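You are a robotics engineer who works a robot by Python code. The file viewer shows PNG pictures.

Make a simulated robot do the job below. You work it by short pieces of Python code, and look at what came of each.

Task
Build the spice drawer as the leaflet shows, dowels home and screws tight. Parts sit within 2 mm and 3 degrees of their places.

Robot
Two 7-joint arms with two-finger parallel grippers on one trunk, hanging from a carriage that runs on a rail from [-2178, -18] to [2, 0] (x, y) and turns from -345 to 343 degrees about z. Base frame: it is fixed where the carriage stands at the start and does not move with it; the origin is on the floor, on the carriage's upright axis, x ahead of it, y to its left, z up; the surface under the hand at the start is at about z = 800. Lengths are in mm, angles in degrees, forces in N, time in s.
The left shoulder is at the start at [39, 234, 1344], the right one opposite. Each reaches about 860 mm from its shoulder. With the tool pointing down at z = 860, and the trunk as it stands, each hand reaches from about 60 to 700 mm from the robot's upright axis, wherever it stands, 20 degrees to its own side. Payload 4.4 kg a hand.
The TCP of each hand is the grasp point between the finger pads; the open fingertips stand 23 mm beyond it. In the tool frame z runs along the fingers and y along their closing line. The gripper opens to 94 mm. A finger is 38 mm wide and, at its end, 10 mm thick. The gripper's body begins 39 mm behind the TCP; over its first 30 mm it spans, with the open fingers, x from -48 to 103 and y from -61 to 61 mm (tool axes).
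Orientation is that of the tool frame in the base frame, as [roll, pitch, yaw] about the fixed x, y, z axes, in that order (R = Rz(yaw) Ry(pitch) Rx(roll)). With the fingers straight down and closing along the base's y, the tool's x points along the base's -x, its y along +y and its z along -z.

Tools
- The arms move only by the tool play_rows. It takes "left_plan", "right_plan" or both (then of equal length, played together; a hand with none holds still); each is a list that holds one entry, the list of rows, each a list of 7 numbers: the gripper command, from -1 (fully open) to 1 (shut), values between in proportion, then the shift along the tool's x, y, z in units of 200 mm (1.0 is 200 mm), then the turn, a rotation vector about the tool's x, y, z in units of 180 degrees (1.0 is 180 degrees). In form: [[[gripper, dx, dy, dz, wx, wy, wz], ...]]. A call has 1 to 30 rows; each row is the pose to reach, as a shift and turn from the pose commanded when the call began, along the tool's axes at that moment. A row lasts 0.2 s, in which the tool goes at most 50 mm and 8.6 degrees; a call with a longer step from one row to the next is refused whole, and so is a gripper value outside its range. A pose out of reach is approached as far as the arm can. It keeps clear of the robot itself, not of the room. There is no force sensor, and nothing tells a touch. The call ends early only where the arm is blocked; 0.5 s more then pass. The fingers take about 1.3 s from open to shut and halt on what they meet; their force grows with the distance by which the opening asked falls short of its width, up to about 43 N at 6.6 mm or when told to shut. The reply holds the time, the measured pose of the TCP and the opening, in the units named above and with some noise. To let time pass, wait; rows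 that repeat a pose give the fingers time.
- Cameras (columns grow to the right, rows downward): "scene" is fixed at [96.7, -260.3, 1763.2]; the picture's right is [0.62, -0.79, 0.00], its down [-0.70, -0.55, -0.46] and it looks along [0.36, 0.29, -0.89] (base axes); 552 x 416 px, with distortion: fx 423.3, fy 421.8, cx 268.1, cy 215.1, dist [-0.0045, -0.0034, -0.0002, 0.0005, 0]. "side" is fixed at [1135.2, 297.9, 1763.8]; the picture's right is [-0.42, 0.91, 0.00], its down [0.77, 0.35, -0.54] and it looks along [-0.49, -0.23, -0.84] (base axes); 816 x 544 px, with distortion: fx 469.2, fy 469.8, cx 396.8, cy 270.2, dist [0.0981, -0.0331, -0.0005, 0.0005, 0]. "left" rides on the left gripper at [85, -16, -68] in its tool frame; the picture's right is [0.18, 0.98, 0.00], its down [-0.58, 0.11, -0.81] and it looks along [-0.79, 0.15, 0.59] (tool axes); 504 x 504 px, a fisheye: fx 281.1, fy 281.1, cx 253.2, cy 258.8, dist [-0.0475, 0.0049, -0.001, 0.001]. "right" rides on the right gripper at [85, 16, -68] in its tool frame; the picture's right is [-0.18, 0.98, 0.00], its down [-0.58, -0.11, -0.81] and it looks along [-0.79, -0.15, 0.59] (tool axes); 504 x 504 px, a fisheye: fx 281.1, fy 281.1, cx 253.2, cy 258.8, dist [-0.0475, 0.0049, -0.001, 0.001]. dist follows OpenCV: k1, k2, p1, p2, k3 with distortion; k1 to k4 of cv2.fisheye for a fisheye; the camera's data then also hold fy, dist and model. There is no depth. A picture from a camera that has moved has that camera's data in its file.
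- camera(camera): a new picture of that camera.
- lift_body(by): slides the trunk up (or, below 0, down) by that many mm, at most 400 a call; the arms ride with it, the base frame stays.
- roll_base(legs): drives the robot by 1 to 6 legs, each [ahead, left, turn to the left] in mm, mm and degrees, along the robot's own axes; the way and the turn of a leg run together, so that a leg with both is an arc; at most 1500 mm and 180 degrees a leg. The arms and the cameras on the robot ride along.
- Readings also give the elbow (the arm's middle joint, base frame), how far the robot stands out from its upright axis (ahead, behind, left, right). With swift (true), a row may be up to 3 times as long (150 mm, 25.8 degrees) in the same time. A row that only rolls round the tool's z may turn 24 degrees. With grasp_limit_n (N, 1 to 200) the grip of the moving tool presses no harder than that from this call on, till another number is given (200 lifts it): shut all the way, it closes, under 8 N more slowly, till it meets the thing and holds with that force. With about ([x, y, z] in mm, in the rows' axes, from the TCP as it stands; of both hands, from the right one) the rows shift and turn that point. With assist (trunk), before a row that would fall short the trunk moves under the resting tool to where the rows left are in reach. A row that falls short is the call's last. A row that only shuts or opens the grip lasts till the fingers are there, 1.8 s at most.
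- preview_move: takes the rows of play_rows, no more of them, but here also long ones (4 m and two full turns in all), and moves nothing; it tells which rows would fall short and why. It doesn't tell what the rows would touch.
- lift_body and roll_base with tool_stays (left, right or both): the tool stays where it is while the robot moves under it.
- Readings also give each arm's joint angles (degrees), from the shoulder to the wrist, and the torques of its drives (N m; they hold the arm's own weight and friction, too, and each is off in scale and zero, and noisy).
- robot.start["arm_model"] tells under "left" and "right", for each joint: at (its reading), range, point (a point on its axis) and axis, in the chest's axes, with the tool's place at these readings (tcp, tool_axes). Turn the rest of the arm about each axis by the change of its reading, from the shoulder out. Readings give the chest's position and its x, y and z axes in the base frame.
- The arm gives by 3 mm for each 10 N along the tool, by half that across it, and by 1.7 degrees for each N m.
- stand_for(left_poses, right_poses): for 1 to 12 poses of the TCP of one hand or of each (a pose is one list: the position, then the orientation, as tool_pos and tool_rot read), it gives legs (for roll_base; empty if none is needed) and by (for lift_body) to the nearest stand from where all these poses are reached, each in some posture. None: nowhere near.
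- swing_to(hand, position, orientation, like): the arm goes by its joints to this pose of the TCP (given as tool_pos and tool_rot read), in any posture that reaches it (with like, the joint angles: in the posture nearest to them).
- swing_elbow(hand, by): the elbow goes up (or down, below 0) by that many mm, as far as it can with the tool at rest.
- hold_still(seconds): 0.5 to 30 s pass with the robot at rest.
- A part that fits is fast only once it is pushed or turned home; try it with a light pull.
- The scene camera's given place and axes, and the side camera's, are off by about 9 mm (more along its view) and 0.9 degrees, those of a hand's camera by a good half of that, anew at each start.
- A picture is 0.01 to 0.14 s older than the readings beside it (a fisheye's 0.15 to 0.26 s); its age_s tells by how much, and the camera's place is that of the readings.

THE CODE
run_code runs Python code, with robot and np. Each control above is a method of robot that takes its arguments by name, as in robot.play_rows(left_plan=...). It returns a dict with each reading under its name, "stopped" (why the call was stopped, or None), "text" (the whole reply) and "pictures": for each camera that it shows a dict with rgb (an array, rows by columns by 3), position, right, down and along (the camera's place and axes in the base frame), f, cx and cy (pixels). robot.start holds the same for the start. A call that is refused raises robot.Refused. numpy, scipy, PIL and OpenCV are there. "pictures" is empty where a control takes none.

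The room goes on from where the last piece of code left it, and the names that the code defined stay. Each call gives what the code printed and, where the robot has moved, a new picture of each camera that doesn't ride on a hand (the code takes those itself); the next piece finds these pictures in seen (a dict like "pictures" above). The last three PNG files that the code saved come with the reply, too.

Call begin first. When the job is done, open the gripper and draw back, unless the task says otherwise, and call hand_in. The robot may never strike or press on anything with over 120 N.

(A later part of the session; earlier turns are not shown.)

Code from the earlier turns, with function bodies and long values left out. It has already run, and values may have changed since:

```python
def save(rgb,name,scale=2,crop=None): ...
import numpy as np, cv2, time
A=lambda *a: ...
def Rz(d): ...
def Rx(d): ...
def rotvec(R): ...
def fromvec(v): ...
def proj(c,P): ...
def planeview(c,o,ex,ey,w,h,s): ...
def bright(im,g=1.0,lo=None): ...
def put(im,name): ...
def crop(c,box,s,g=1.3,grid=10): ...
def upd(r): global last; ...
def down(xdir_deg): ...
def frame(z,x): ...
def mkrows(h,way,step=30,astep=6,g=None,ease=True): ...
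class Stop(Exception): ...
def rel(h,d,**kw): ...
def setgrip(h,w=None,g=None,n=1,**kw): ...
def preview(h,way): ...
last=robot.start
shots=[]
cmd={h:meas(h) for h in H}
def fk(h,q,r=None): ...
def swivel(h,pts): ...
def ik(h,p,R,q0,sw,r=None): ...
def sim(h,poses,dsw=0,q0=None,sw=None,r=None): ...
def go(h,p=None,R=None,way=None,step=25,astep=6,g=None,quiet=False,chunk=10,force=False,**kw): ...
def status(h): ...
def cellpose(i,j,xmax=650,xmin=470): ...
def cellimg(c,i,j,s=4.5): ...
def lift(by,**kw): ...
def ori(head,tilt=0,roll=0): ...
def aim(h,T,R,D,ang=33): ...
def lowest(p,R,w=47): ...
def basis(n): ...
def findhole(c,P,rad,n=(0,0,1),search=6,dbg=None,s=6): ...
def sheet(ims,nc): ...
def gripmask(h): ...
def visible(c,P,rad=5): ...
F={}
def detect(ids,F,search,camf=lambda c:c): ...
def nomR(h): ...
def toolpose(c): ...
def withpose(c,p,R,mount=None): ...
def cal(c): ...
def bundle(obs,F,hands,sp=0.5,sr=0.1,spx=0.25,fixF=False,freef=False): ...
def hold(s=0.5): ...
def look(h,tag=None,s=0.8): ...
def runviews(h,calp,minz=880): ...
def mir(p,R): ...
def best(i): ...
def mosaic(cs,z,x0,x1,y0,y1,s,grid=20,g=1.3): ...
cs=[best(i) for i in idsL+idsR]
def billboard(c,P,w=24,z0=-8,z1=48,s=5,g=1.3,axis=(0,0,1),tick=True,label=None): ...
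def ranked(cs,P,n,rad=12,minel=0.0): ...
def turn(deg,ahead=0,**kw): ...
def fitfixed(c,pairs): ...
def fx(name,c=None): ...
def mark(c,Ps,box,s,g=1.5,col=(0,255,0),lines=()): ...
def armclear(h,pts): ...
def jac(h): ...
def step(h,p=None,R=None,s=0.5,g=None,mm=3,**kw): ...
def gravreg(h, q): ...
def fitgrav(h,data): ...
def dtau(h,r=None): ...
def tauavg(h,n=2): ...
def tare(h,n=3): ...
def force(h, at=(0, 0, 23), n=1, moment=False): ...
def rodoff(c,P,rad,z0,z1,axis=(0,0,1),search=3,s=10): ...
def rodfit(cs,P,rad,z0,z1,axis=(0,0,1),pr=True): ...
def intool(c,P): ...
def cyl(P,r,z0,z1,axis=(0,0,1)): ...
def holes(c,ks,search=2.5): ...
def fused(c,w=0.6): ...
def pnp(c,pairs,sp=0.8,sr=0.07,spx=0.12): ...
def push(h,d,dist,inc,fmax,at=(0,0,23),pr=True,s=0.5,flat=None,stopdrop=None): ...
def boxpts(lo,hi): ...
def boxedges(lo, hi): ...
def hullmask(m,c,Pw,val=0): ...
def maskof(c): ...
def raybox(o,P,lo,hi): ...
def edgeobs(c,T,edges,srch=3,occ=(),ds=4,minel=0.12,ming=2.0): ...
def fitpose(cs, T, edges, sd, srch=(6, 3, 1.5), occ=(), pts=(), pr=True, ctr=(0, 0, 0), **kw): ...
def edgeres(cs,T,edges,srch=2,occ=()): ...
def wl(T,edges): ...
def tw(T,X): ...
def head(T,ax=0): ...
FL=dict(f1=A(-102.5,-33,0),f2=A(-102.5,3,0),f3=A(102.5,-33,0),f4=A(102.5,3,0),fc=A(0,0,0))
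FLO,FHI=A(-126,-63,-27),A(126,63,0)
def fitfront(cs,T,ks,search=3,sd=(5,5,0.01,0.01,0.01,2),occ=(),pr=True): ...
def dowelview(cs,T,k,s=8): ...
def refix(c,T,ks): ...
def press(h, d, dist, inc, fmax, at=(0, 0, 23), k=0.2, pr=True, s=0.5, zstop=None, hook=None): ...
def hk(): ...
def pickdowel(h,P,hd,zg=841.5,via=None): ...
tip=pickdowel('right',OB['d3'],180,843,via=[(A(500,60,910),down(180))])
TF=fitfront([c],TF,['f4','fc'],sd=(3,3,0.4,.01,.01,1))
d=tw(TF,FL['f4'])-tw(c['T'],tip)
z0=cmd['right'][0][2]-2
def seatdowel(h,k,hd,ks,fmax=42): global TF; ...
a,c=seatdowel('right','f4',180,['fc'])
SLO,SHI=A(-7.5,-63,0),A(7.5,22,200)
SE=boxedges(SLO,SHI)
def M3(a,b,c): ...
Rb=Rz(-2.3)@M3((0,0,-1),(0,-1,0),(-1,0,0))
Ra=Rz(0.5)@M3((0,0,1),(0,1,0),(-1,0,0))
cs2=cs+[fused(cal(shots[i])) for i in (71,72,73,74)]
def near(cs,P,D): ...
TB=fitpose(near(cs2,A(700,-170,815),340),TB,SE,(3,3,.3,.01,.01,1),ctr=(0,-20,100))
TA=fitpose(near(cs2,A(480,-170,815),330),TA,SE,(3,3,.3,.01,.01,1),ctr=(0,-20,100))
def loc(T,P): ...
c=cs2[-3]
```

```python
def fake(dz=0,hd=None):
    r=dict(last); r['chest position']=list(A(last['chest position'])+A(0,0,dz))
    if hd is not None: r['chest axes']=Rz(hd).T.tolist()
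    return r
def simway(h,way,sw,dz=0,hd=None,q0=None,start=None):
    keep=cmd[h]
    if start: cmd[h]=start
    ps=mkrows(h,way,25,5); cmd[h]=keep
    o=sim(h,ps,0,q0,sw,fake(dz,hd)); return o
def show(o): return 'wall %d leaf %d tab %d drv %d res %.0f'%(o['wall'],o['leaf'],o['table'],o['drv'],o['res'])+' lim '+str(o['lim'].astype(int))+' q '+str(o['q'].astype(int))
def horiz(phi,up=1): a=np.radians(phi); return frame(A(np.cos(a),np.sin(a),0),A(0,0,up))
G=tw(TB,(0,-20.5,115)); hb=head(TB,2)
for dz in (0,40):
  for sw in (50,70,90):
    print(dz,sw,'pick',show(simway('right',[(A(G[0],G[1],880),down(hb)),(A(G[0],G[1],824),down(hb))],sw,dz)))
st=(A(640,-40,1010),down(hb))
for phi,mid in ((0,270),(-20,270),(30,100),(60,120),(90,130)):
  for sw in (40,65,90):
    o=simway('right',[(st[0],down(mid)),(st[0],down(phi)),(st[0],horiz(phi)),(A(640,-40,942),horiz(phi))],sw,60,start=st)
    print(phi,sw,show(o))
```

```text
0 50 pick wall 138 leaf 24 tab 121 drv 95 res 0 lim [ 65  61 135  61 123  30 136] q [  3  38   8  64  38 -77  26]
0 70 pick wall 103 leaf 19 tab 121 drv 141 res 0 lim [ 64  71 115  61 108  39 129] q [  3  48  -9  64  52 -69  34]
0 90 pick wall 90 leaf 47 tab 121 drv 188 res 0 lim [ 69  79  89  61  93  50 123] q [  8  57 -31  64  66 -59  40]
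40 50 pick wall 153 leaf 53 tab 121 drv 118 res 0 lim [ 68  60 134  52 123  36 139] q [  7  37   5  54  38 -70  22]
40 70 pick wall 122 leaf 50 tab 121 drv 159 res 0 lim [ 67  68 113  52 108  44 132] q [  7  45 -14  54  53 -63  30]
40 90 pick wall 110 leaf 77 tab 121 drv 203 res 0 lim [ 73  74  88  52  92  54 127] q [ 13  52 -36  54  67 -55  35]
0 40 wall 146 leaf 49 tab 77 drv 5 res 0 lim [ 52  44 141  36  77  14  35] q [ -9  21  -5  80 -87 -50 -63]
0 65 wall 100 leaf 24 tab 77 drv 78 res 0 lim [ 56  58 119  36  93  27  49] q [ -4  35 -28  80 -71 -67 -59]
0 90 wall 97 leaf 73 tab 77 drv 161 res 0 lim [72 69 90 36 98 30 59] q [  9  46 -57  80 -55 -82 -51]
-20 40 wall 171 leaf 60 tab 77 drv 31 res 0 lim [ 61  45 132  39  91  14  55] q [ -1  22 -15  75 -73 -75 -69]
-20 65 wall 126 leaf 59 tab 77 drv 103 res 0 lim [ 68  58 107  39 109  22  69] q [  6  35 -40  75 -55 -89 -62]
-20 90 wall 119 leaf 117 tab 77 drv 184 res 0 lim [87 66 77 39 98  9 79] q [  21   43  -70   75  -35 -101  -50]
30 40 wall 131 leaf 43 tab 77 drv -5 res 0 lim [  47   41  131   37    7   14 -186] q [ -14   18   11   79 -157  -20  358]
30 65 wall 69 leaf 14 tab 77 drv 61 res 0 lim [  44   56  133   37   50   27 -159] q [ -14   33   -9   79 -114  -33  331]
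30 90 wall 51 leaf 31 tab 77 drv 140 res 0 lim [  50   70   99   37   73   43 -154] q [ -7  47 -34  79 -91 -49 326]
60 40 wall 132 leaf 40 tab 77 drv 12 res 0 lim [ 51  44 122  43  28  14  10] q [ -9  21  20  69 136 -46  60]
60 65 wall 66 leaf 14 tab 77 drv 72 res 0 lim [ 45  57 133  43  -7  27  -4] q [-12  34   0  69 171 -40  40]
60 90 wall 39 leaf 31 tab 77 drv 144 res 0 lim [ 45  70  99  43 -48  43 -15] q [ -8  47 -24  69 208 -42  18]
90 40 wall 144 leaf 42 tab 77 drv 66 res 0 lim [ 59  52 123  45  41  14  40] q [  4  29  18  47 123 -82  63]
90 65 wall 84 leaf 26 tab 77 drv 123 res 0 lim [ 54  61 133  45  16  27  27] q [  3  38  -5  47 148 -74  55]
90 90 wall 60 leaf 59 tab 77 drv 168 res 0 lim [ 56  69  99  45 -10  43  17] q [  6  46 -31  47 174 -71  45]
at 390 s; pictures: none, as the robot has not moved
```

```python
TF=(A(*TF[0][:2],827.2),Rz(head(TF)))
go('right',(720,-30,920),down(180),quiet=True); setgrip('right',94,quiet=True)
go('right',(G[0],G[1],890),down(hb)); c=fused(look('right'))
go('right',(G[0],G[1],850),step=10); c2=fused(look('right'))
TB=fitpose([c,c2],(A(*TB[0][:2],807.5),TB[1]),SE,(3,3,.2,.01,.01,1),ctr=(0,-20,100)); print(tw(TB,(0,-20.5,115)),head(TB,2))
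put(mark(c2,[],(50,0,450,320),2.5,1.1,lines=wl(TB,SE)),'a.png')
```

```text
R [ 686.3 -167.2  889.6] err [ 0.4  0.8 -0.4] rerr [ 0.1 -0.3  0.3] open 93.7 q [ 21  72 -56  77  79 -53  50] sw 109 elb [ 488 -335 1250]
R [ 686.3 -168.8  850.9] err [ 0.4 -0.8  0.9] rerr [-0.  -0.3  0.3] open 93.7 q [ 20  67 -57  69  78 -51  46] sw 108 elb [ 483 -318 1221]
fit d [-0.27  0.4   0.3  -0.    0.    0.29] n 263 med px 0.28
[ 685.6  -167.63  807.78] 177.42536377268826
at 396 s; pictures: scene, side, a.png
```

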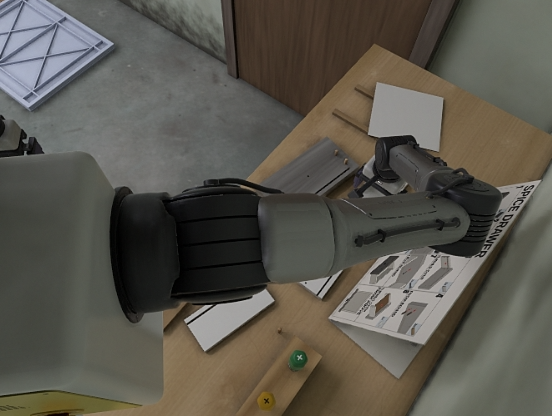

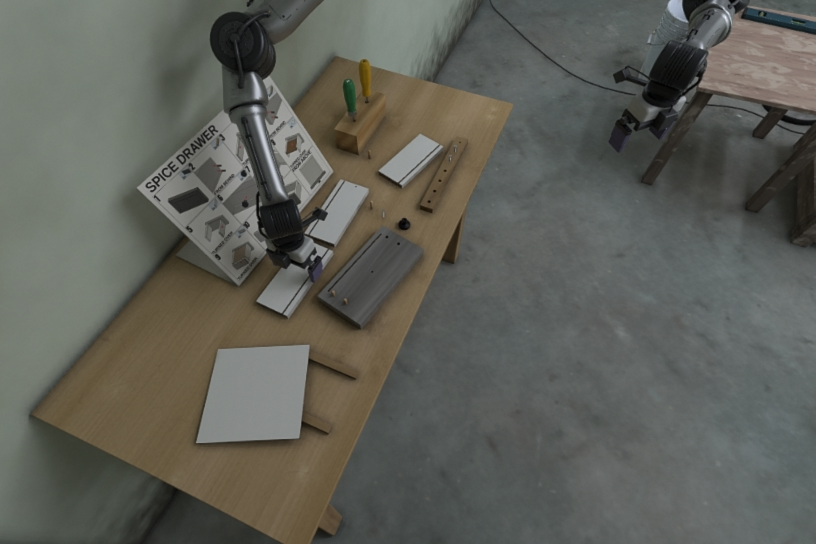

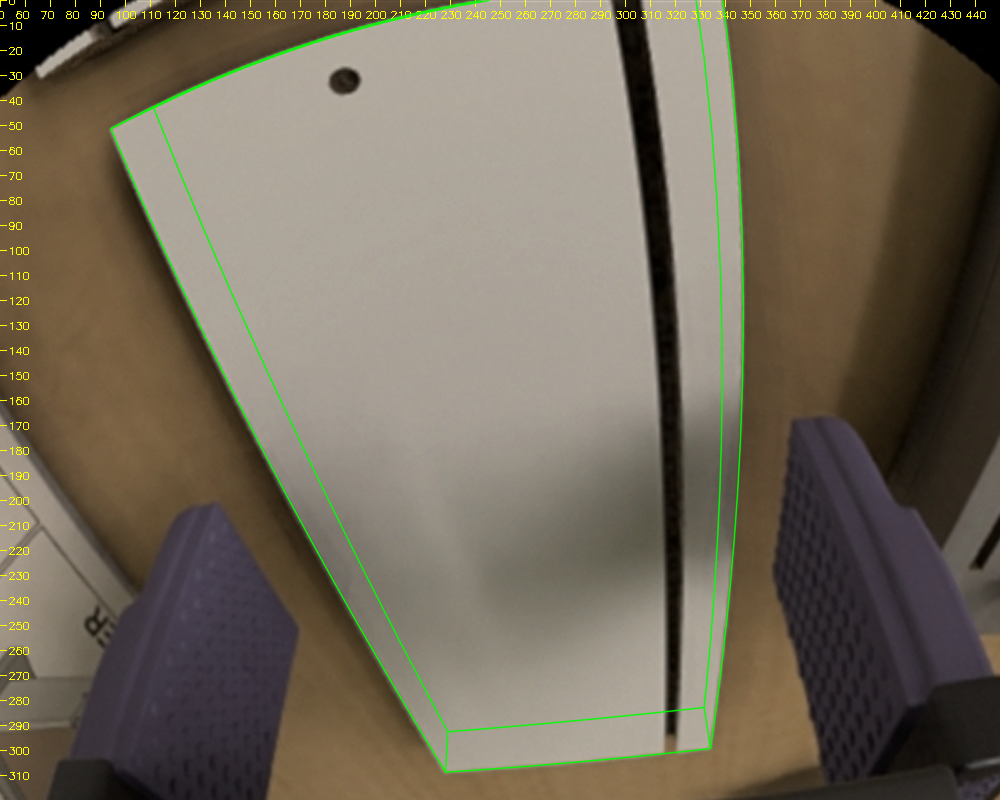

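```python
def profile(c,T,o,ea,eb,La,Lb,s=10):
    im=planeview(c,tw(T,o),T[1]@A(ea),T[1]@A(eb),La,Lb,s).astype(float).mean(2).mean(0); return np.arange(len(im))/s,im
def darkband(x,y):
    k=y.argmin(); th=(np.median(y)+y[k])/2; a=k; b=k
    while y[a]<th: a-=1
    while y[b]<th: b+=1
    return np.interp(th,[y[a+1],y[a]],[x[a+1],x[a]]),np.interp(th,[y[b-1],y[b]],[x[b-1],x[b]])
Tc=fitpose([c2],TB,SE,(1,1,1,.1,.1,.3),ctr=(0,-20,100),srch=(2,1.5))
print('groove',A(darkband(*profile(c2,Tc,(-7.5,-60,130),(0,1,0),(0,0,1),20,50)))-60)
o=findhole(c2,tw(Tc,(-7.5,-13,192.5)),2.1,search=2); print(loc(Tc,o['P']),o['r'])
c3=best(53); T0=(A(*F['fc'][:2],827.2),Rz(-11.4)); print('front groove',A(darkband(*profile(best(44),T0,(-80,-60,0),(0,1,0),(1,0,0),20,50)))-60)
G=tw(TB,(0,-20.5,112)); hb=head(TB,2); Rg=fromvec([0,0.25,-0.2])@down(hb)
go('right',(G[0],G[1],842),Rg,step=5); tare('right')
log=push('right',(0,0,-1),18,4.5,4)
print(force('right'))
```

```text
fit d [-0.03 -0.2   0.28 -0.04  0.02 -0.06] n 132 med px 0.07
groove [-52.3  -48.65]
[ -7.5  -13.05 192.48] 2.0558933373181536
front groove [-52.49 -48.72]
R [ 689.4 -168.8  842.8] err [ 0.8 -1.   0.8] rerr [0.  0.1 0.2] open 93.7 q [ 21  65 -56  66  79 -52  44] sw 107 elb [ 480 -310 1210]
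  4.5 cmd [ 688.6 -167.8  837.5] err [ 1.4 -0.6  0.3] rot [0.  0.1 0.2] F [-0.1  0.2 -0.8]
  9.0 cmd [ 688.6 -167.8  833. ] err [ 1.3 -1.5  0.4] rot [0.  0.1 0.2] F [ 0.  -0.3  0.4]
 13.5 cmd [ 688.6 -167.8  828.5] err [ 0.5 -1.2 -0.9] rot [0.  0.1 0.2] F [ 0.  -0.   0.4]
 18.0 cmd [ 688.6 -167.8  824. ] err [-0.1 -0.6 -0.8] rot [0.  0.1 0.2] F [ 0.   0.1 -0.4]
[ 0.02  0.07 -0.38]
at 403 s; pictures: scene, side
```

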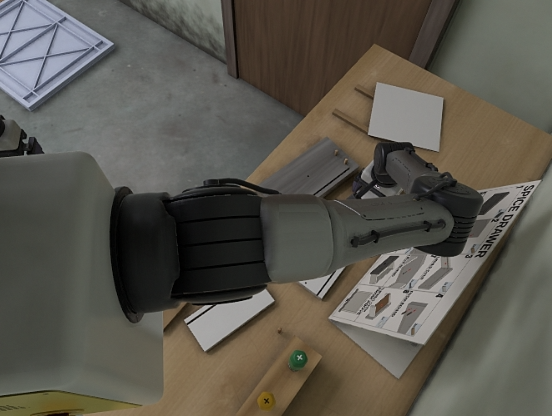

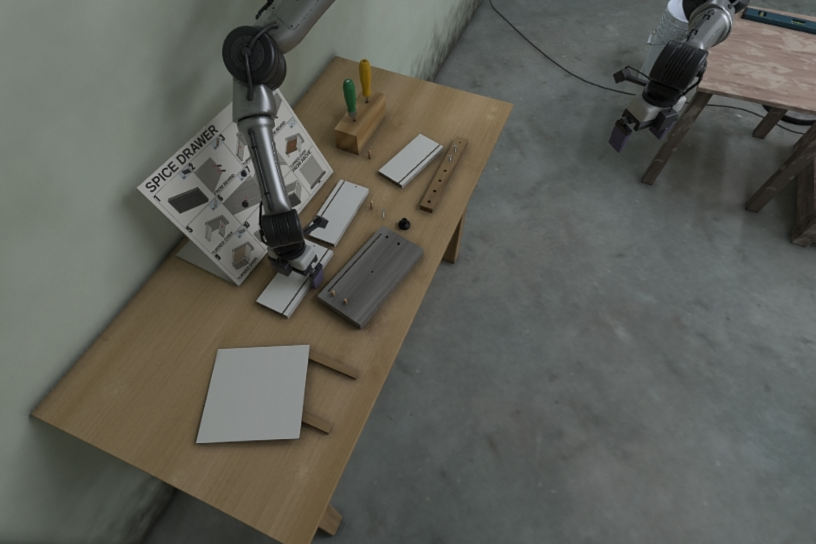

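```python
def flat(P,Q,n,m): return (A(P),A(Q),A(n),A(n))
def sideedges(s):
    n=(s,0,0); return SE+[flat((7.5*s,v,0),(7.5*s,v,200),n,0) for v in(-52.35,-48.65)]
SEB,SEA=sideedges(-1),sideedges(1)
FE=boxedges(FLO,FHI)+[flat((-102,v,0),(102,v,0),(0,0,1),0) for v in(-52.35,-48.65)]
def inv(T): return (-T[1].T@T[0],T[1].T)
def mul(T,U): return (T[0]+T[1]@U[0],T[1]@U[1])
def shole(c,T,s,search=2.5):
    X=A(7.5*s,-13,192.5); P=tw(T,X); uv=proj(c,P).round().astype(int)
    if (uv<10).any() or (uv>495).any() or not maskof(c)[uv[1],uv[0]]: return []
    o=findhole(c,P,2.05,n=T[1][:,0],search=search)
    return [(c,X,o['uv'])] if o['rms']<0.3 and abs(o['r']-2.05)<0.5 else []
step('right',cmd['right'][0]+A(0,0.7,-0.4))
setgrip('right',g=1,grasp_limit_n=200); c=fused(look('right')); print(force('right'))
T1=fitpose([c],TB,SEB,(2,2,1,.5,.5,1),ctr=(0,-20,100),pts=shole(c,TB,-1)); HB0=mul(inv(c['T']),T1)
rel('right',(0,0,15),step=4,quiet=True); hold(); print(force('right',n=2))
rel('right',(0,0,70),step=15,quiet=True); c=look('right'); T1=mul(c['T'],HB0)
T1=fitpose([c],T1,SEB,(2,2,2,1,1,1),ctr=(0,-20,100),pts=shole(c,T1,-1)); HB=mul(inv(c['T']),T1); print(HB0[0],HB[0],rotvec(HB[1]@M3((0,0,1),(0,-1,0),(1,0,0)).T),rotvec(HB0[1]@M3((0,0,1),(0,-1,0),(1,0,0)).T))
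put(mark(c,[],(30,0,470,340),2,1.1,lines=wl(T1,SEB)),'a.png')
```

```text
R [ 689.6 -166.8  824.2] err [1.  0.3 0.6] rerr [0.  0.1 0.2] open 85.0 q [ 21  62 -56  62  79 -51  42] sw 106 elb [ 478 -303 1201]
[ 1.01  0.07 -1.01]
fit d [ 0.27  0.81  0.23 -0.04 -0.03  0.05] n 134 med px 0.08
[-0.16 -0.14 -0.99]
fit d [ 0.01 -0.01  0.05  0.23 -0.    0.  ] n 130 med px 0.09
[-111.85  -20.06   14.67] [-111.86  -20.07   14.71] [-0.21 -0.47 -0.07] [ 0.02 -0.48 -0.07]
at 411 s; pictures: scene, side, a.png
```

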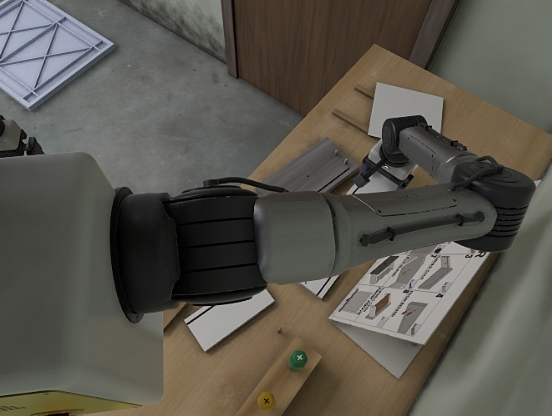

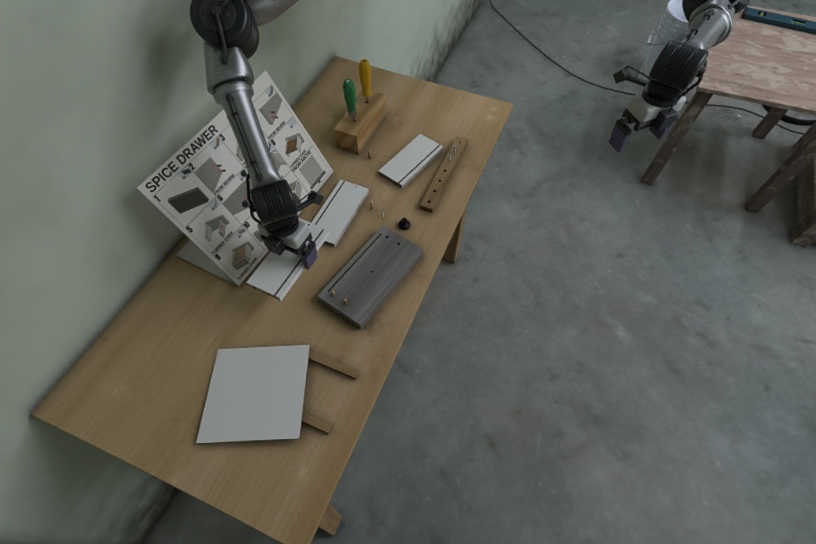

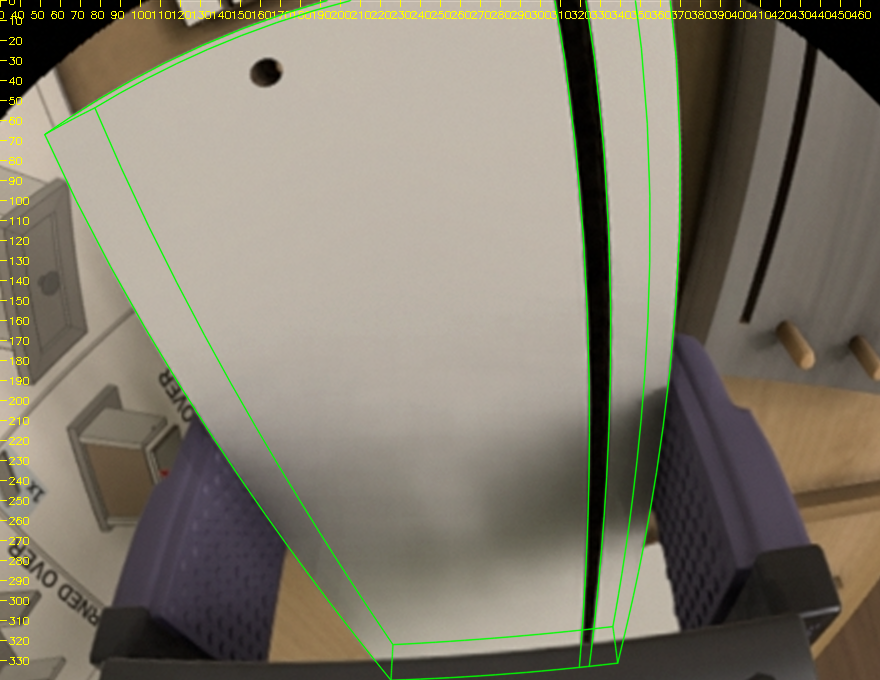

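```python
def cursw(h): return swivel(h,fk(h,last[h+'_joint angles'])[2])
def setsw(h,sw):
    q=last[h+'_joint angles']; p,R,pts,ax=fk(h,q); s0=cursw(h)
    for s in np.linspace(s0,sw,5)[1:]:
        q,pp,e=ik(h,p,R,q,s); o=armclear(h,pp)
        if min(o.values())<12: print(o); raise Stop('elbow clearance')
    upd(robot.swing_elbow(hand=h,by=float(pp[3][2]-pts[3][2]))); print('sw',round(s0),'->',round(cursw(h)))
go('right',(660,-60,960),down(hb),step=20)
lift(60)
setsw('right',75)
go('right',(640,-50,1010),down(260),astep=5)
go('right',(640,-50,1010),down(345),astep=5)
print(show(simway('right',[(None,horiz(-15)),(A(670,-160,915),horiz(-15))],cursw('right'))))
print(preview('right',mkrows('right',[(None,horiz(-15)),(A(670,-160,915),horiz(-15))],25,6)))
```

```text
R [659.8 -60.2 960.2] err [-0.2 -0.2  0.2] rerr [ 0.3 -0.  -0. ] open 85.0 q [ 30  70 -55  91  71 -68  66] sw 96 elb [ 504 -314 1253]
L [ 161.1  447.4 1083.7] err [-1.2 -0.3 -1.6] rerr [0. 0. 0.] open 94.0 q [ 39  41 -56 114  55 -99  58] sw 63 elb [-159  495 1212]
R [ 660.6  -60.9 1018.5] err [ 0.6 -0.9 -1.5] rerr [ 0.2 -0.  -0. ] open 85.0 q [ 31  71 -56  91  72 -67  66] sw 96 elb [ 501 -313 1315]
sw 96 -> 76
R [ 639.6  -50.  1008. ] err [-0.4  0.  -2. ] rerr [ 0.  -0.3 -0.1] open 85.0 q [ 15  64 -35  94  63 -75 -16] sw 85 elb [ 482 -316 1268]
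R [ 639.2  -49.7 1009.4] err [-0.8  0.3 -0.6] rerr [-0.1 -0.3  0.1] open 85.0 q [ 21  67 -45  94  66 -71 -99] sw 90 elb [ 489 -317 1287]
wall 108 leaf 45 tab 50 drv 131 res 0 lim [ 64  67  86  38 104  16  77] q [ -2  44 -38  70 -55 -78 -46]
every row is in reach
at 423 s; pictures: scene, side
```

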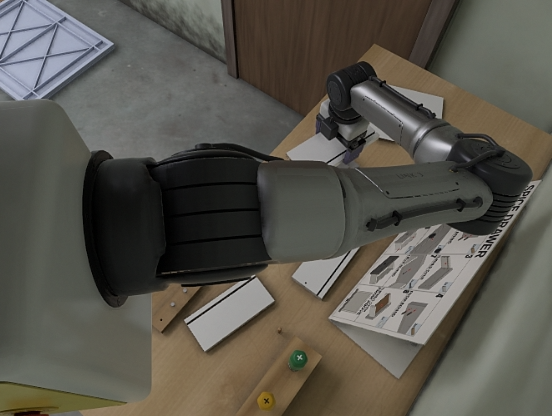

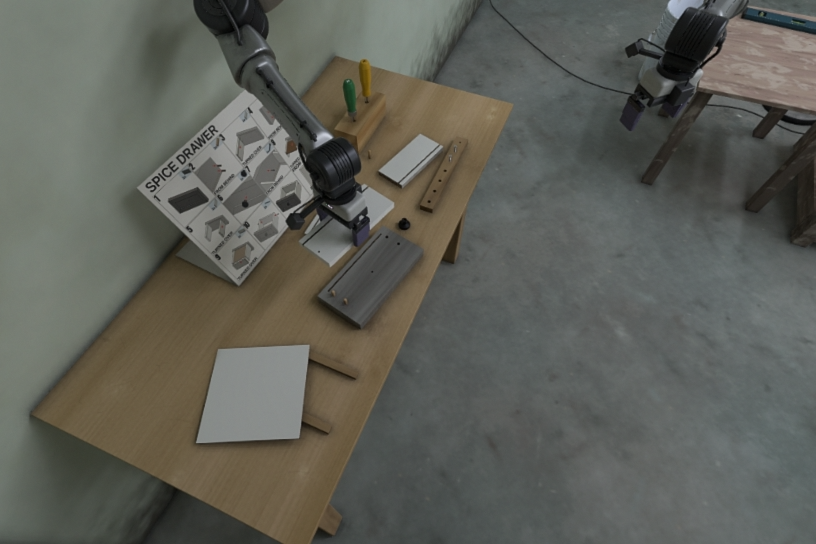

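```python
go('right',(680,-60,1000),horiz(-13),astep=5,chunk=6)
go('right',(675,-160,940),step=15,chunk=4); c=look('right'); T1=mul(c['T'],HB)
T1=fitpose([c],T1,SEB,(2,2,2,1,1,1),ctr=(0,-20,100),pts=shole(c,T1,-1)); H2=mul(inv(c['T']),T1); print(H2[0],rotvec(H2[1]@HB[1].T)); print(T1[0],rotvec(T1[1]))
save(bright(c['rgb'],1.2),'a.png',1.5,(0,0,504,340))
```

```text
R [ 680.1  -59.8 1000. ] err [0.1 0.2 0. ] rerr [ 0.   0.  -0.2] open 85.0 q [ 17  52 -60  86 -40 -92 -56] sw 93 elb [ 453 -273 1197]
R [ 675. -161.  938.] err [ 0. -1. -2.] rerr [0.  0.1 0.1] open 85.0 q [  8  54 -61  76 -42 -86 -41] sw 110 elb [ 432 -303 1199]
fit d [ 0.05 -0.03  0.01 -0.02  0.03  0.15] n 135 med px 0.1
[-111.86  -20.02   14.68] [ 0.15 -0.02 -0.02]
[ 694.65 -144.98  826.5 ] [ -0.     0.62 -13.03]
at 432 s; pictures: scene, side, a.png
```

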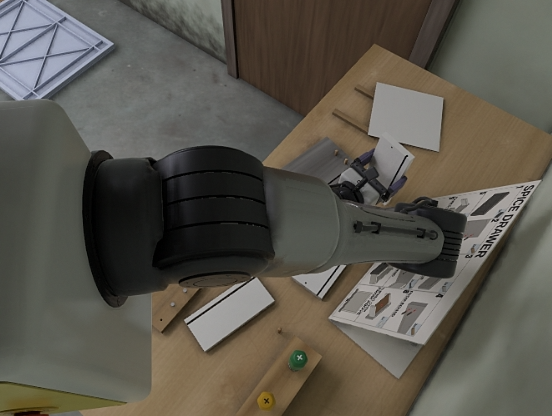

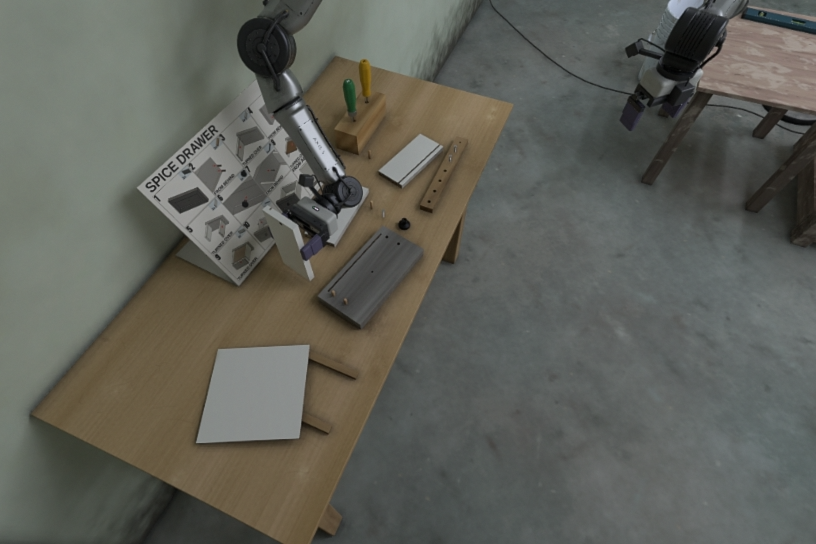

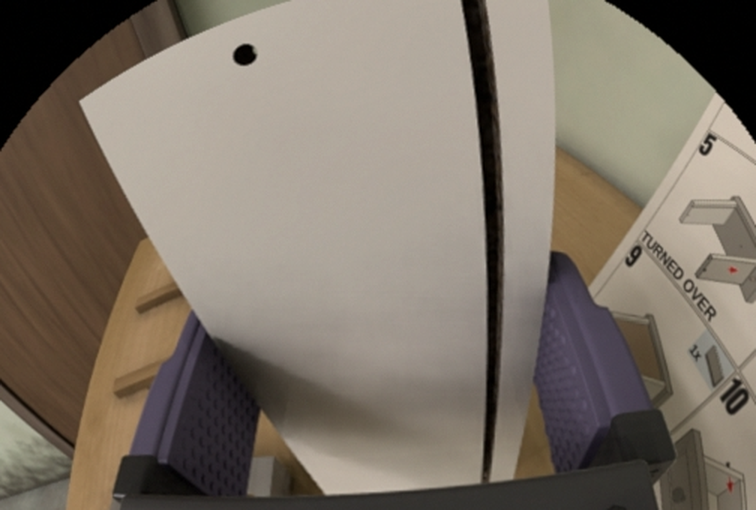

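```python
go('right',(675,-160,916),step=5,chunk=4); tare('right')
log=push('right',(0,0,-1),8,1,2.2,(-112,0,14.7))
setgrip('right',94,grasp_limit_n=200); hold(1); c=look('right'); T1=mul(c['T'],HB)
T1=fitpose([c],T1,SEB,(2,2,2,1,1,1),ctr=(0,-20,100),pts=shole(c,T1,-1)); print(T1[0],rotvec(T1[1]),loc(c['T'],tw(T1,(0,-20.5,112))))
save(bright(c['rgb'],1.2),'a.png',1.5,(0,0,504,340))
```

```text
R [ 675.  -160.5  914.7] err [ 0.  -0.5 -1.3] rerr [ 0.1  0.2 -0.1] open 85.0 q [  9  51 -62  69 -43 -85 -38] sw 110 elb [ 426 -290 1183]
  1.0 cmd [ 675. -160.  915.] err [ 1.5 -0.9 -0.7] rot [ 0.1  0.1 -0.1] F [-0.3  0.3  0.1]
  2.0 cmd [ 675. -160.  914.] err [ 0.9 -0.5 -1. ] rot [0.1 0.1 0. ] F [-0.3  0.2  0.2]
  3.0 cmd [ 675. -160.  913.] err [ 0.7 -0.8 -1.2] rot [0. 0. 0.] F [ 0.8 -0.1 -0.7]
  4.0 cmd [ 675. -160.  912.] err [ 0.9 -0.9 -0.4] rot [0. 0. 0.] F [-1.   0.1  4.3]
R [ 676.  -160.4  910.3] err [ 1.  -0.4 -1.7] rerr [ 0.  0. -0.] open 93.8 q [  9  50 -62  68 -44 -84 -38] sw 109 elb [ 426 -288 1178]
fit d [-0.54  0.11  0.98 -0.08 -0.31  0.11] n 140 med px 0.09
[ 695.13 -144.65  800.68] [ -0.06   0.21 -13.01] [ 1.14  0.29 14.93]
at 442 s; pictures: scene, side, a.png
```

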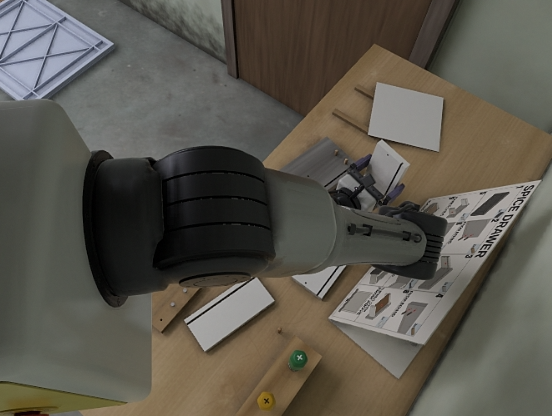

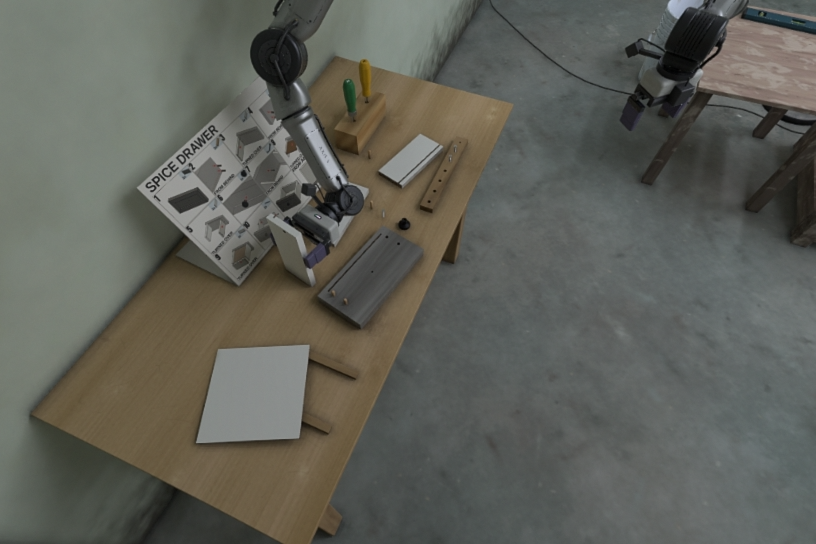

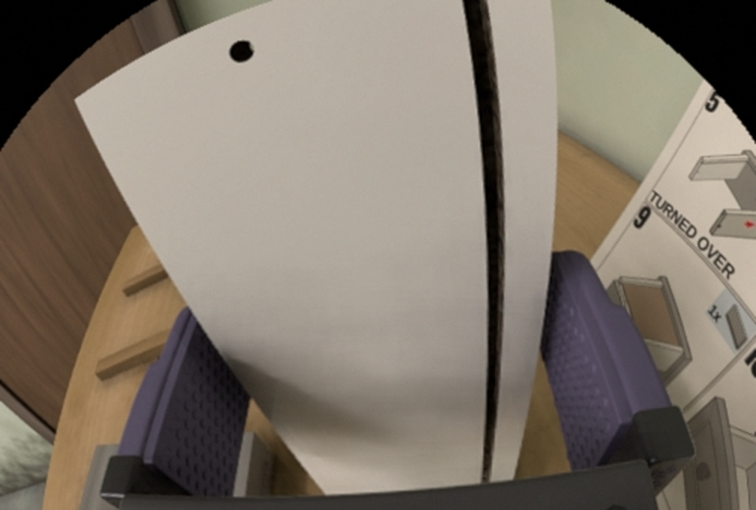

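```python
TB=(A(*T1[0][:2],800),Rz(head(T1)))
p,R=cmd['right']; go('right',p-R[:,2]*42+A(0,0,8),step=5,chunk=5,quiet=True)
go('right',(640,-110,1000),step=20,chunk=4,quiet=True)
go('right',(650,-60,1085),down(347),astep=5,chunk=6)
go('right',(660,-70,1085),down(255)); go('right',(670,-100,1085),down(167))
G=tw(TB,(0,-20.5,186)); go('right',G+A(0,0,60),down(head(TB)+180),step=15); c=fused(look('right'))
TB=fitpose([c],TB,SEB,(2,2,.4,.01,.01,1),ctr=(0,-20,100),pts=shole(c,TB,-1)); print(TB[0],head(TB))
put(mark(c,[],(100,20,400,280),3,1.1,lines=wl(TB,SEB)),'a.png')
```

```text
R [ 649.3  -58.9 1085. ] err [-0.7  1.1  0. ] rerr [ 0.2 -0.   0.3] open 93.8 q [  24   74  -41  100   72  -77 -101] sw 91 elb [ 495 -334 1331]
R [ 660.5  -69.6 1084.3] err [ 0.5  0.4 -0.7] rerr [-0.  -0.1  0. ] open 93.8 q [ 20  74 -36  98  72 -78 -12] sw 90 elb [ 490 -338 1326]
R [ 670.8  -99.7 1084.5] err [ 0.8  0.3 -0.5] rerr [-0.1 -0.1 -0.2] open 93.8 q [ 13  75 -29  96  74 -76  72] sw 91 elb [ 483 -354 1334]
R [ 691.4 -163.4 1045.4] err [ 0.9  1.2 -0.6] rerr [-0.1  0.   0. ] open 93.8 q [  5  78 -30  88  78 -66  62] sw 101 elb [ 476 -368 1346]
fit d [-0.48  0.79  0.8  -0.01  0.   -0.07] n 269 med px 0.15
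[ 694.67 -143.9   800.79] -13.084435289517673
at 461 s; pictures: scene, side, a.png
```

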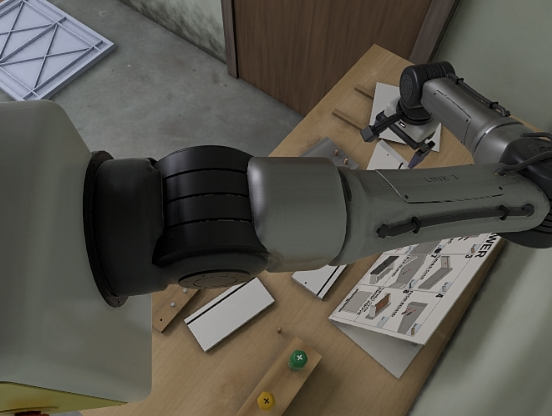

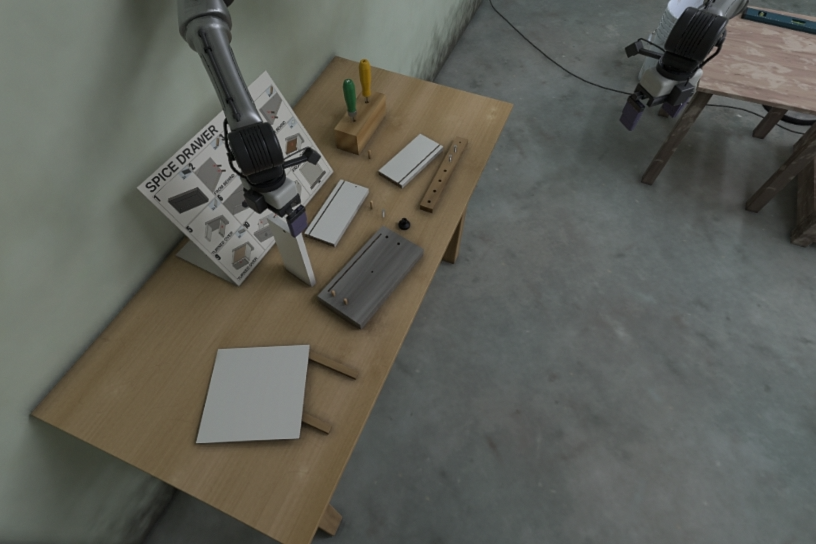

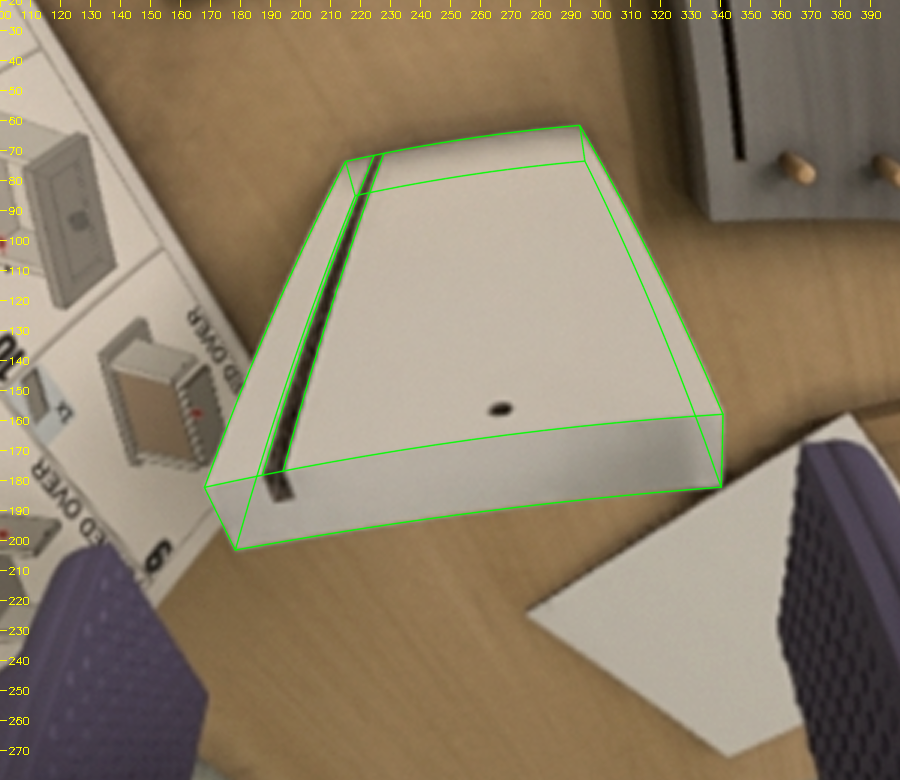

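```python
TB=(A(*TB[0][:2],800),TB[1]); G=tw(TB,(0,-20.5,200)); d=G-c['T'][0]
go('right',cmd['right'][0]+A(d[0],d[1],0)+A(0,0,-18),down(head(TB)+180),step=5,quiet=True); tare('right',2)
log=push('right',(0,0,-1),cmd['right'][0][2]-966,8,2.5,(0,0,-39),pr=False); print([round(l[1],1) for l in log])
c=fused(look('right')); T1=fitpose([c],TB,SEB,(2,2,.4,.01,.01,1),ctr=(0,-20,100),pts=shole(c,TB,-1)); q=loc(c['T'],tw(T1,(0,-20.5,200))); print(q)
step('right',cmd['right'][0]+cmd['right'][1]@A(q[0],q[1],0))
setgrip('right',g=1); print(force('right',n=2))
rel('right',(0,0,12),step=3,quiet=True); hold(); print(force('right',n=3))
rel('right',(0,0,70),step=12,quiet=True); c=look('right')
HB=(A(0,-20.5,166.),M3((-1,0,0),(0,1,0),(0,0,-1))); HB=(A(0,20.5,166.),HB[1])
T1=mul(c['T'],HB); T1=fitpose([c],T1,SEB,(2,2,1,1,1,1),ctr=(0,-20,100),pts=shole(c,T1,-1)); H2=mul(inv(c['T']),T1); print(H2[0],rotvec(H2[1]@HB[1].T)); HB=H2
put(mark(c,[],(100,40,420,340),3,1.1,lines=wl(T1,SEB)),'a.png')
```

```text
[np.float64(-0.1), np.float64(-0.1), np.float64(-0.1), np.float64(0.2), np.float64(-0.6), np.float64(-0.3), np.float64(0.0), np.float64(-0.0)]
fit d [ 0.4   0.23  0.86 -0.01  0.   -0.42] n 184 med px 0.11
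[ -0.11   0.7  -35.22]
R [ 691.3 -164.   966. ] err [ 1.2 -0.6  0. ] rerr [-0.2  0.   0.1] open 84.8 q [  8  68 -32  78  72 -63  58] sw 96 elb [ 468 -348 1284]
[-0.03 -0.27  0.17]
[-0.11 -0.09 -1.15]
fit d [-0.54  0.47  1.37 -0.01 -0.06  0.01] n 168 med px 0.05
[  0.52  20.84 164.63] [-0.   -0.07 -0.01]
at 483 s; pictures: scene, side, a.png
```

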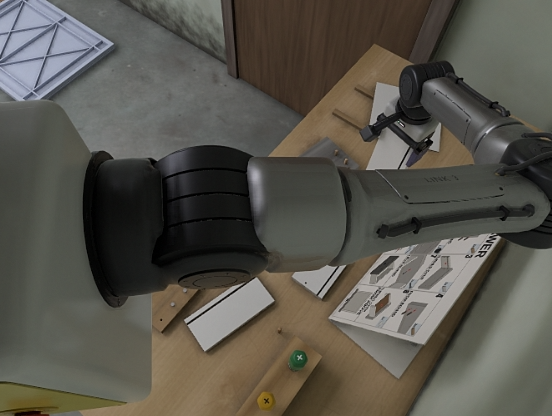

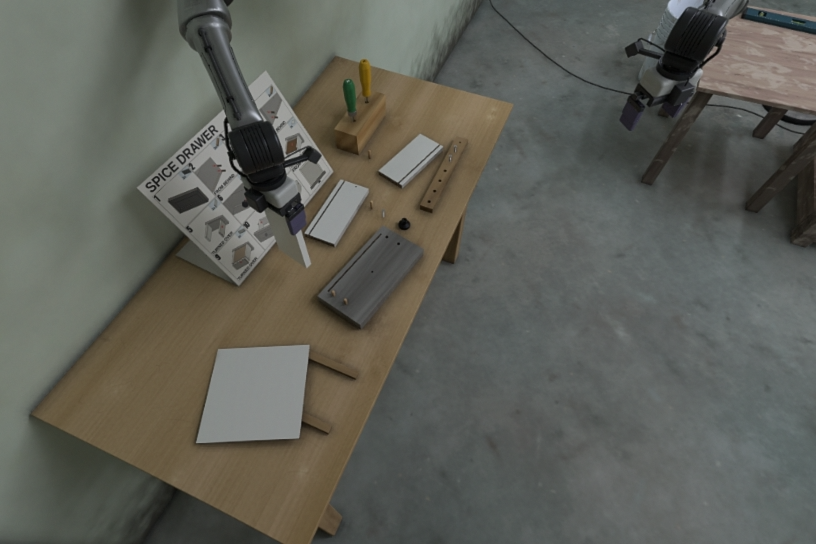

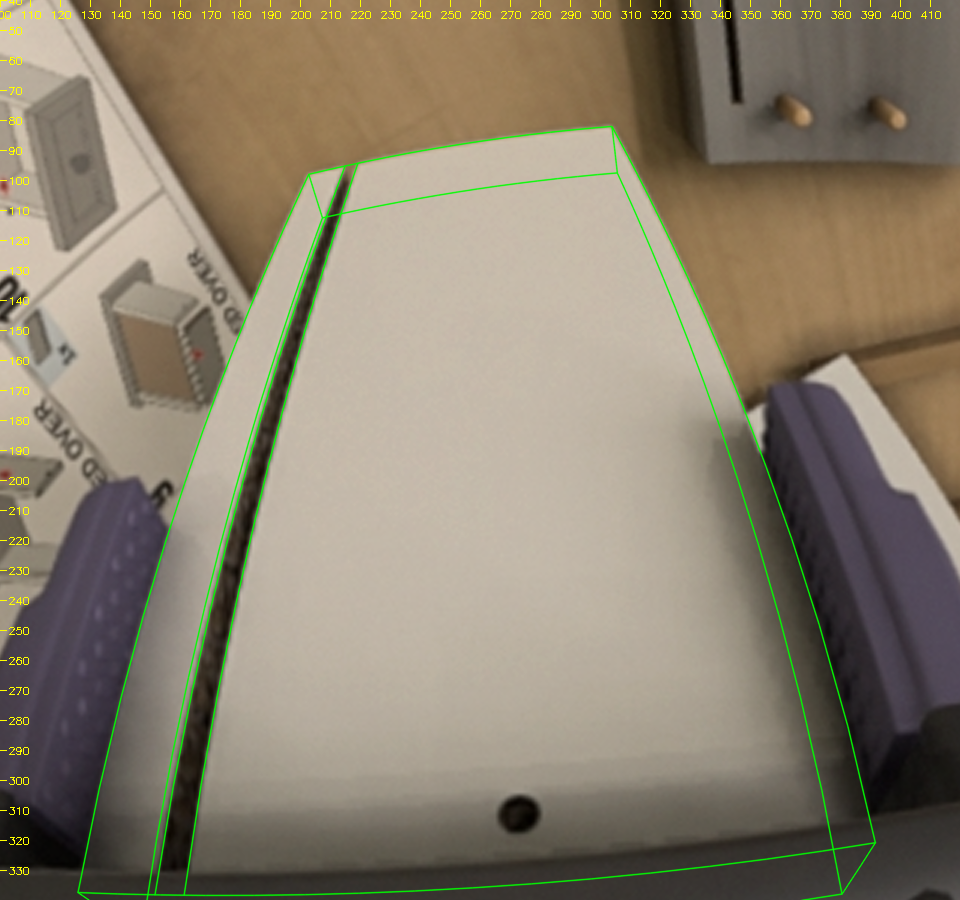

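```python
def sidetarget(TF,s,w): return mul(TF,(A(-102.5*s,0,w),np.eye(3)))
def circ(C,r,n=10):
    a=np.linspace(0,2*np.pi,n+1); return [flat(A(C)+r*A(np.cos(a[i]),np.sin(a[i]),0),A(C)+r*A(np.cos(a[i+1]),np.sin(a[i+1]),0),(0,0,1),0) for i in range(n)]
FE=boxedges(FLO,FHI)+[flat((-102,v,0),(102,v,0),(0,0,1),0) for v in(-52.35,-48.65)]+[flat((u,-52,0),(u,-49,0),(0,0,1),0) for u in(-102.5,102.5)]
def relfit(h,s,Hs,ks,show=True):
    global TF
    c=fused(look(h)); Ts=mul(c['T'],Hs); E=SEB if s<0 else SEA
    Ts=fitpose([c],Ts,E,(1.5,1.5,1,.5,.5,.5),ctr=(0,-20,170),pts=shole(c,Ts,s),srch=(3,1.5),pr=False)
    TF=fitfront([c],(A(*TF[0][:2],827.2),Rz(head(TF))),ks,sd=(3,3,.3,.01,.01,1),occ=[(Ts,SLO,SHI)],pr=show)
    rel_=mul(inv(sidetarget(TF,s,0)),Ts)
    print('holes off',(tw(rel_,(0,-33,0))-A(0,-33,0)).round(2),(tw(rel_,(0,3,0))-A(0,3,0)).round(2),'rot',rotvec(rel_[1]).round(2),'TF',TF[0],round(head(TF),2))
    if show:
        uv=proj(c,tw(TF,(-102.5*s,-10,10))).astype(int); box=(uv[0]-95,uv[1]-45,uv[0]+105,uv[1]+45)
        L=wl(Ts,[e for e in E if e[0][2]==0])+wl(TF,FE)+sum([cyl(tw(TF,FL[k]),2.75,18,18) for k in(('f3','f4') if s<0 else('f1','f2'))],[])
        put(np.vstack([crop(c,box,5,1.3),mark(c,[],box,5,1.3,lines=L)]),'a.png')
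    return c,Ts,mul(inv(c['T']),Ts)
Tt=mul(sidetarget(TF,-1,70),inv(HB)); go('right',*Tt,step=15)
Tt=mul(sidetarget(TF,-1,42),inv(HB)); go('right',*Tt,step=8)
c,Ts,HB=relfit('right',-1,HB,[])
```

```text
R [ 720.7  -44.9 1061.9] err [-0.7 -1.1  0.1] rerr [-0.  -0.3  0.2] open 84.8 q [ 28  61 -33  80  65 -84  64] sw 75 elb [ 500 -279 1270]
R [ 722.4  -44.4 1032.3] err [ 1.  -0.6 -1.5] rerr [-0.  -0.2  0.2] open 84.8 q [ 27  59 -34  77  63 -81  62] sw 75 elb [ 495 -272 1254]
holes 0 fit d [-0.13 -0.24  0.12 -0.   -0.    0.06] n 108 med px 0.13
holes off [ 0.7   0.14 41.52] [ 0.69  0.14 41.55] rot [ 0.05 -0.14  0.01] TF [624.49  -2.57 827.32] -11.71
at 488 s; pictures: scene, side, a.png
```

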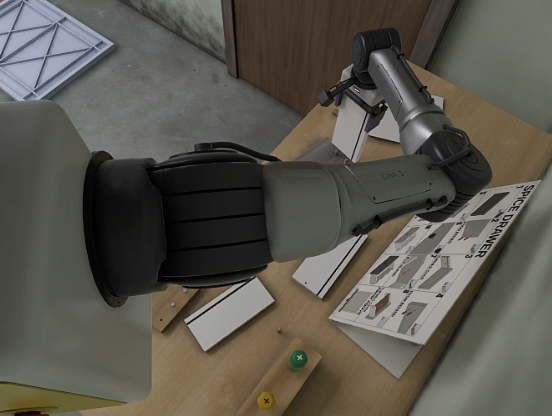

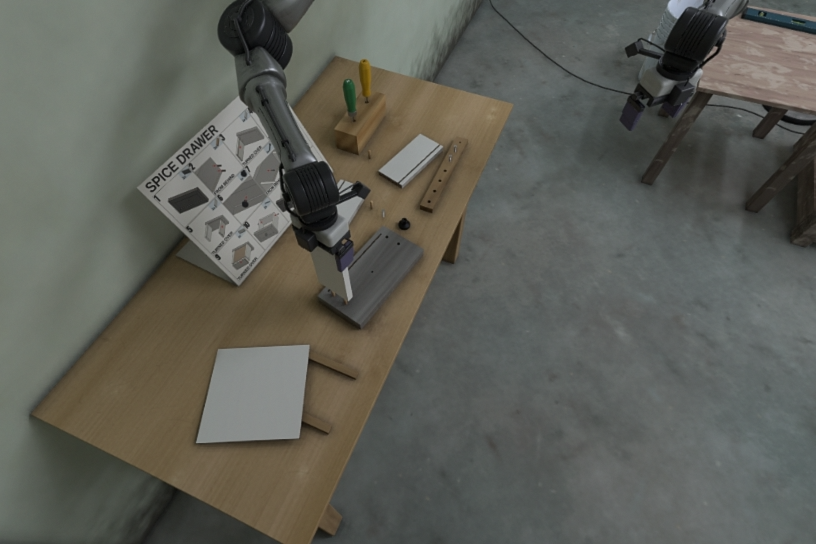

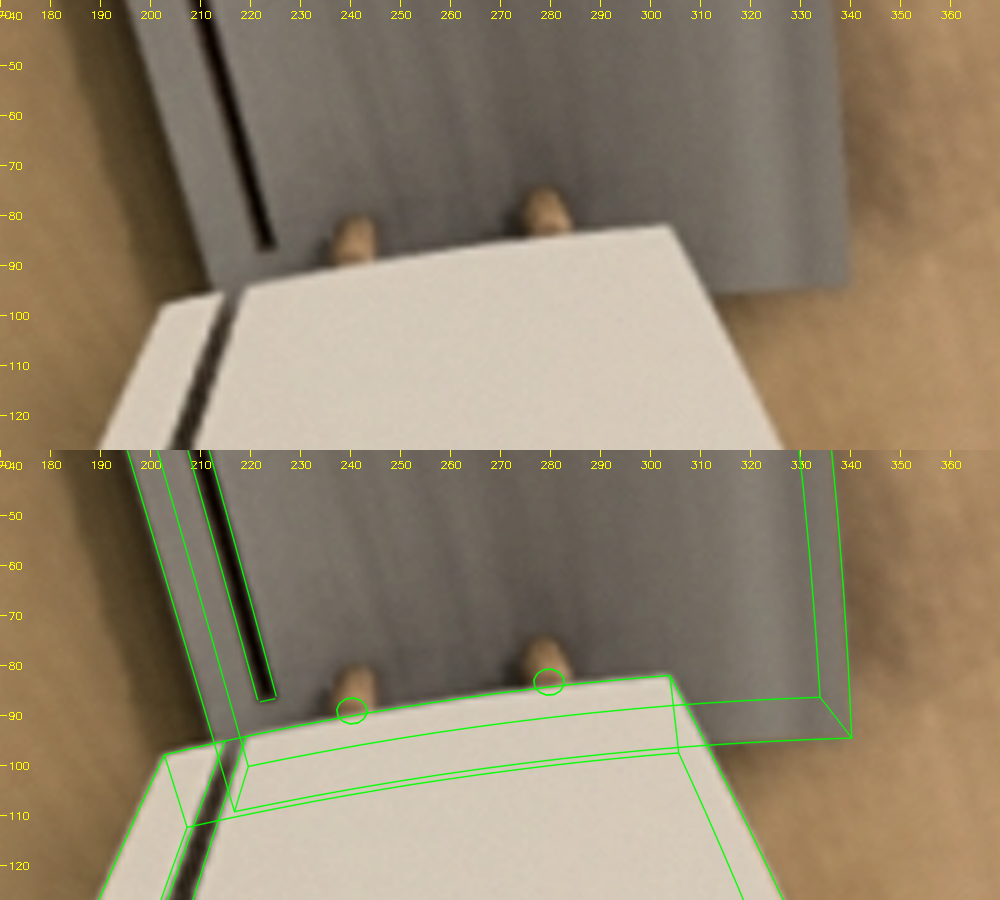

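```python
def sidecorr(h,s,Ts,w):
    Tt=sidetarget(TF,s,w); D=mul(Tt,inv(Ts)); return mul(D,cmd[h]) if False else (cmd[h][0]+(tw(Tt,(0,-15,0))-tw(Ts,(0,-15,0))),cmd[h][1])
go('right',*sidecorr('right',-1,Ts,22),step=5,quiet=True)
c,Ts,HB=relfit('right',-1,HB,[],False)
step('right',*sidecorr('right',-1,Ts,20)); tare('right'); zref=cmd['right'][0][2]-20; print('zref',zref)
AT=tw(HB,(0,-15,0))
log=press('right',(0,0,-1),14,1,7,AT,k=0.25)
c,Ts,HB=relfit('right',-1,HB,[])
```

```text
holes off [ 0.49 -0.14 22.42] [ 0.48 -0.14 22.42] rot [-0.   -0.13  0.  ] TF [624.2   -2.84 826.79] -11.69
zref 991.870444548093
 1.0 cmd [ 720.2  -43.5 1010.9] at [ 720.   -43.6 1009.7] F [ 0.   0.1 -0.5] 
 2.0 cmd [ 720.2  -43.5 1009.9] at [ 719.6  -43.4 1009.6] F [-0.  -0.   0.3] 
 3.0 cmd [ 720.2  -43.5 1008.9] at [ 719.9  -43.1 1009.8] F [-0.   0.   0.2] 
 4.0 cmd [ 720.2  -43.5 1007.9] at [ 720.5  -43.1 1006.8] F [ 0.   0.  -0.7] 
 5.0 cmd [ 720.2  -43.5 1006.9] at [ 720.5  -43.2 1006.3] F [-0.1 -0.2  1.6] 
 6.0 cmd [ 720.2  -43.5 1005.9] at [ 721.6  -44.  1007.8] F [-0.6 -0.1  3.8] 
 7.0 cmd [ 720.2  -43.5 1004.9] at [ 721.8  -44.  1007.4] F [-0.8 -0.2  4.8] 
 8.0 cmd [ 720.2  -43.6 1003.9] at [ 721.9  -44.  1007.4] F [-1.1 -0.2  6.1] 
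 9.0 cmd [ 720.1  -43.6 1002.9] at [ 720.8  -44.6 1006.2] F [-1.4 -0.5  7.2] 
holes 0 fit d [-1.29  0.58 -1.44  0.    0.   -0.25] n 104 med px 0.17
holes off [ 0.73  0.1  13.9 ] [ 0.63  0.1  13.88] rot [-0.03  0.16  0.15] TF [622.92  -2.26 825.76] -11.94
at 501 s; pictures: scene, side, a.png
```

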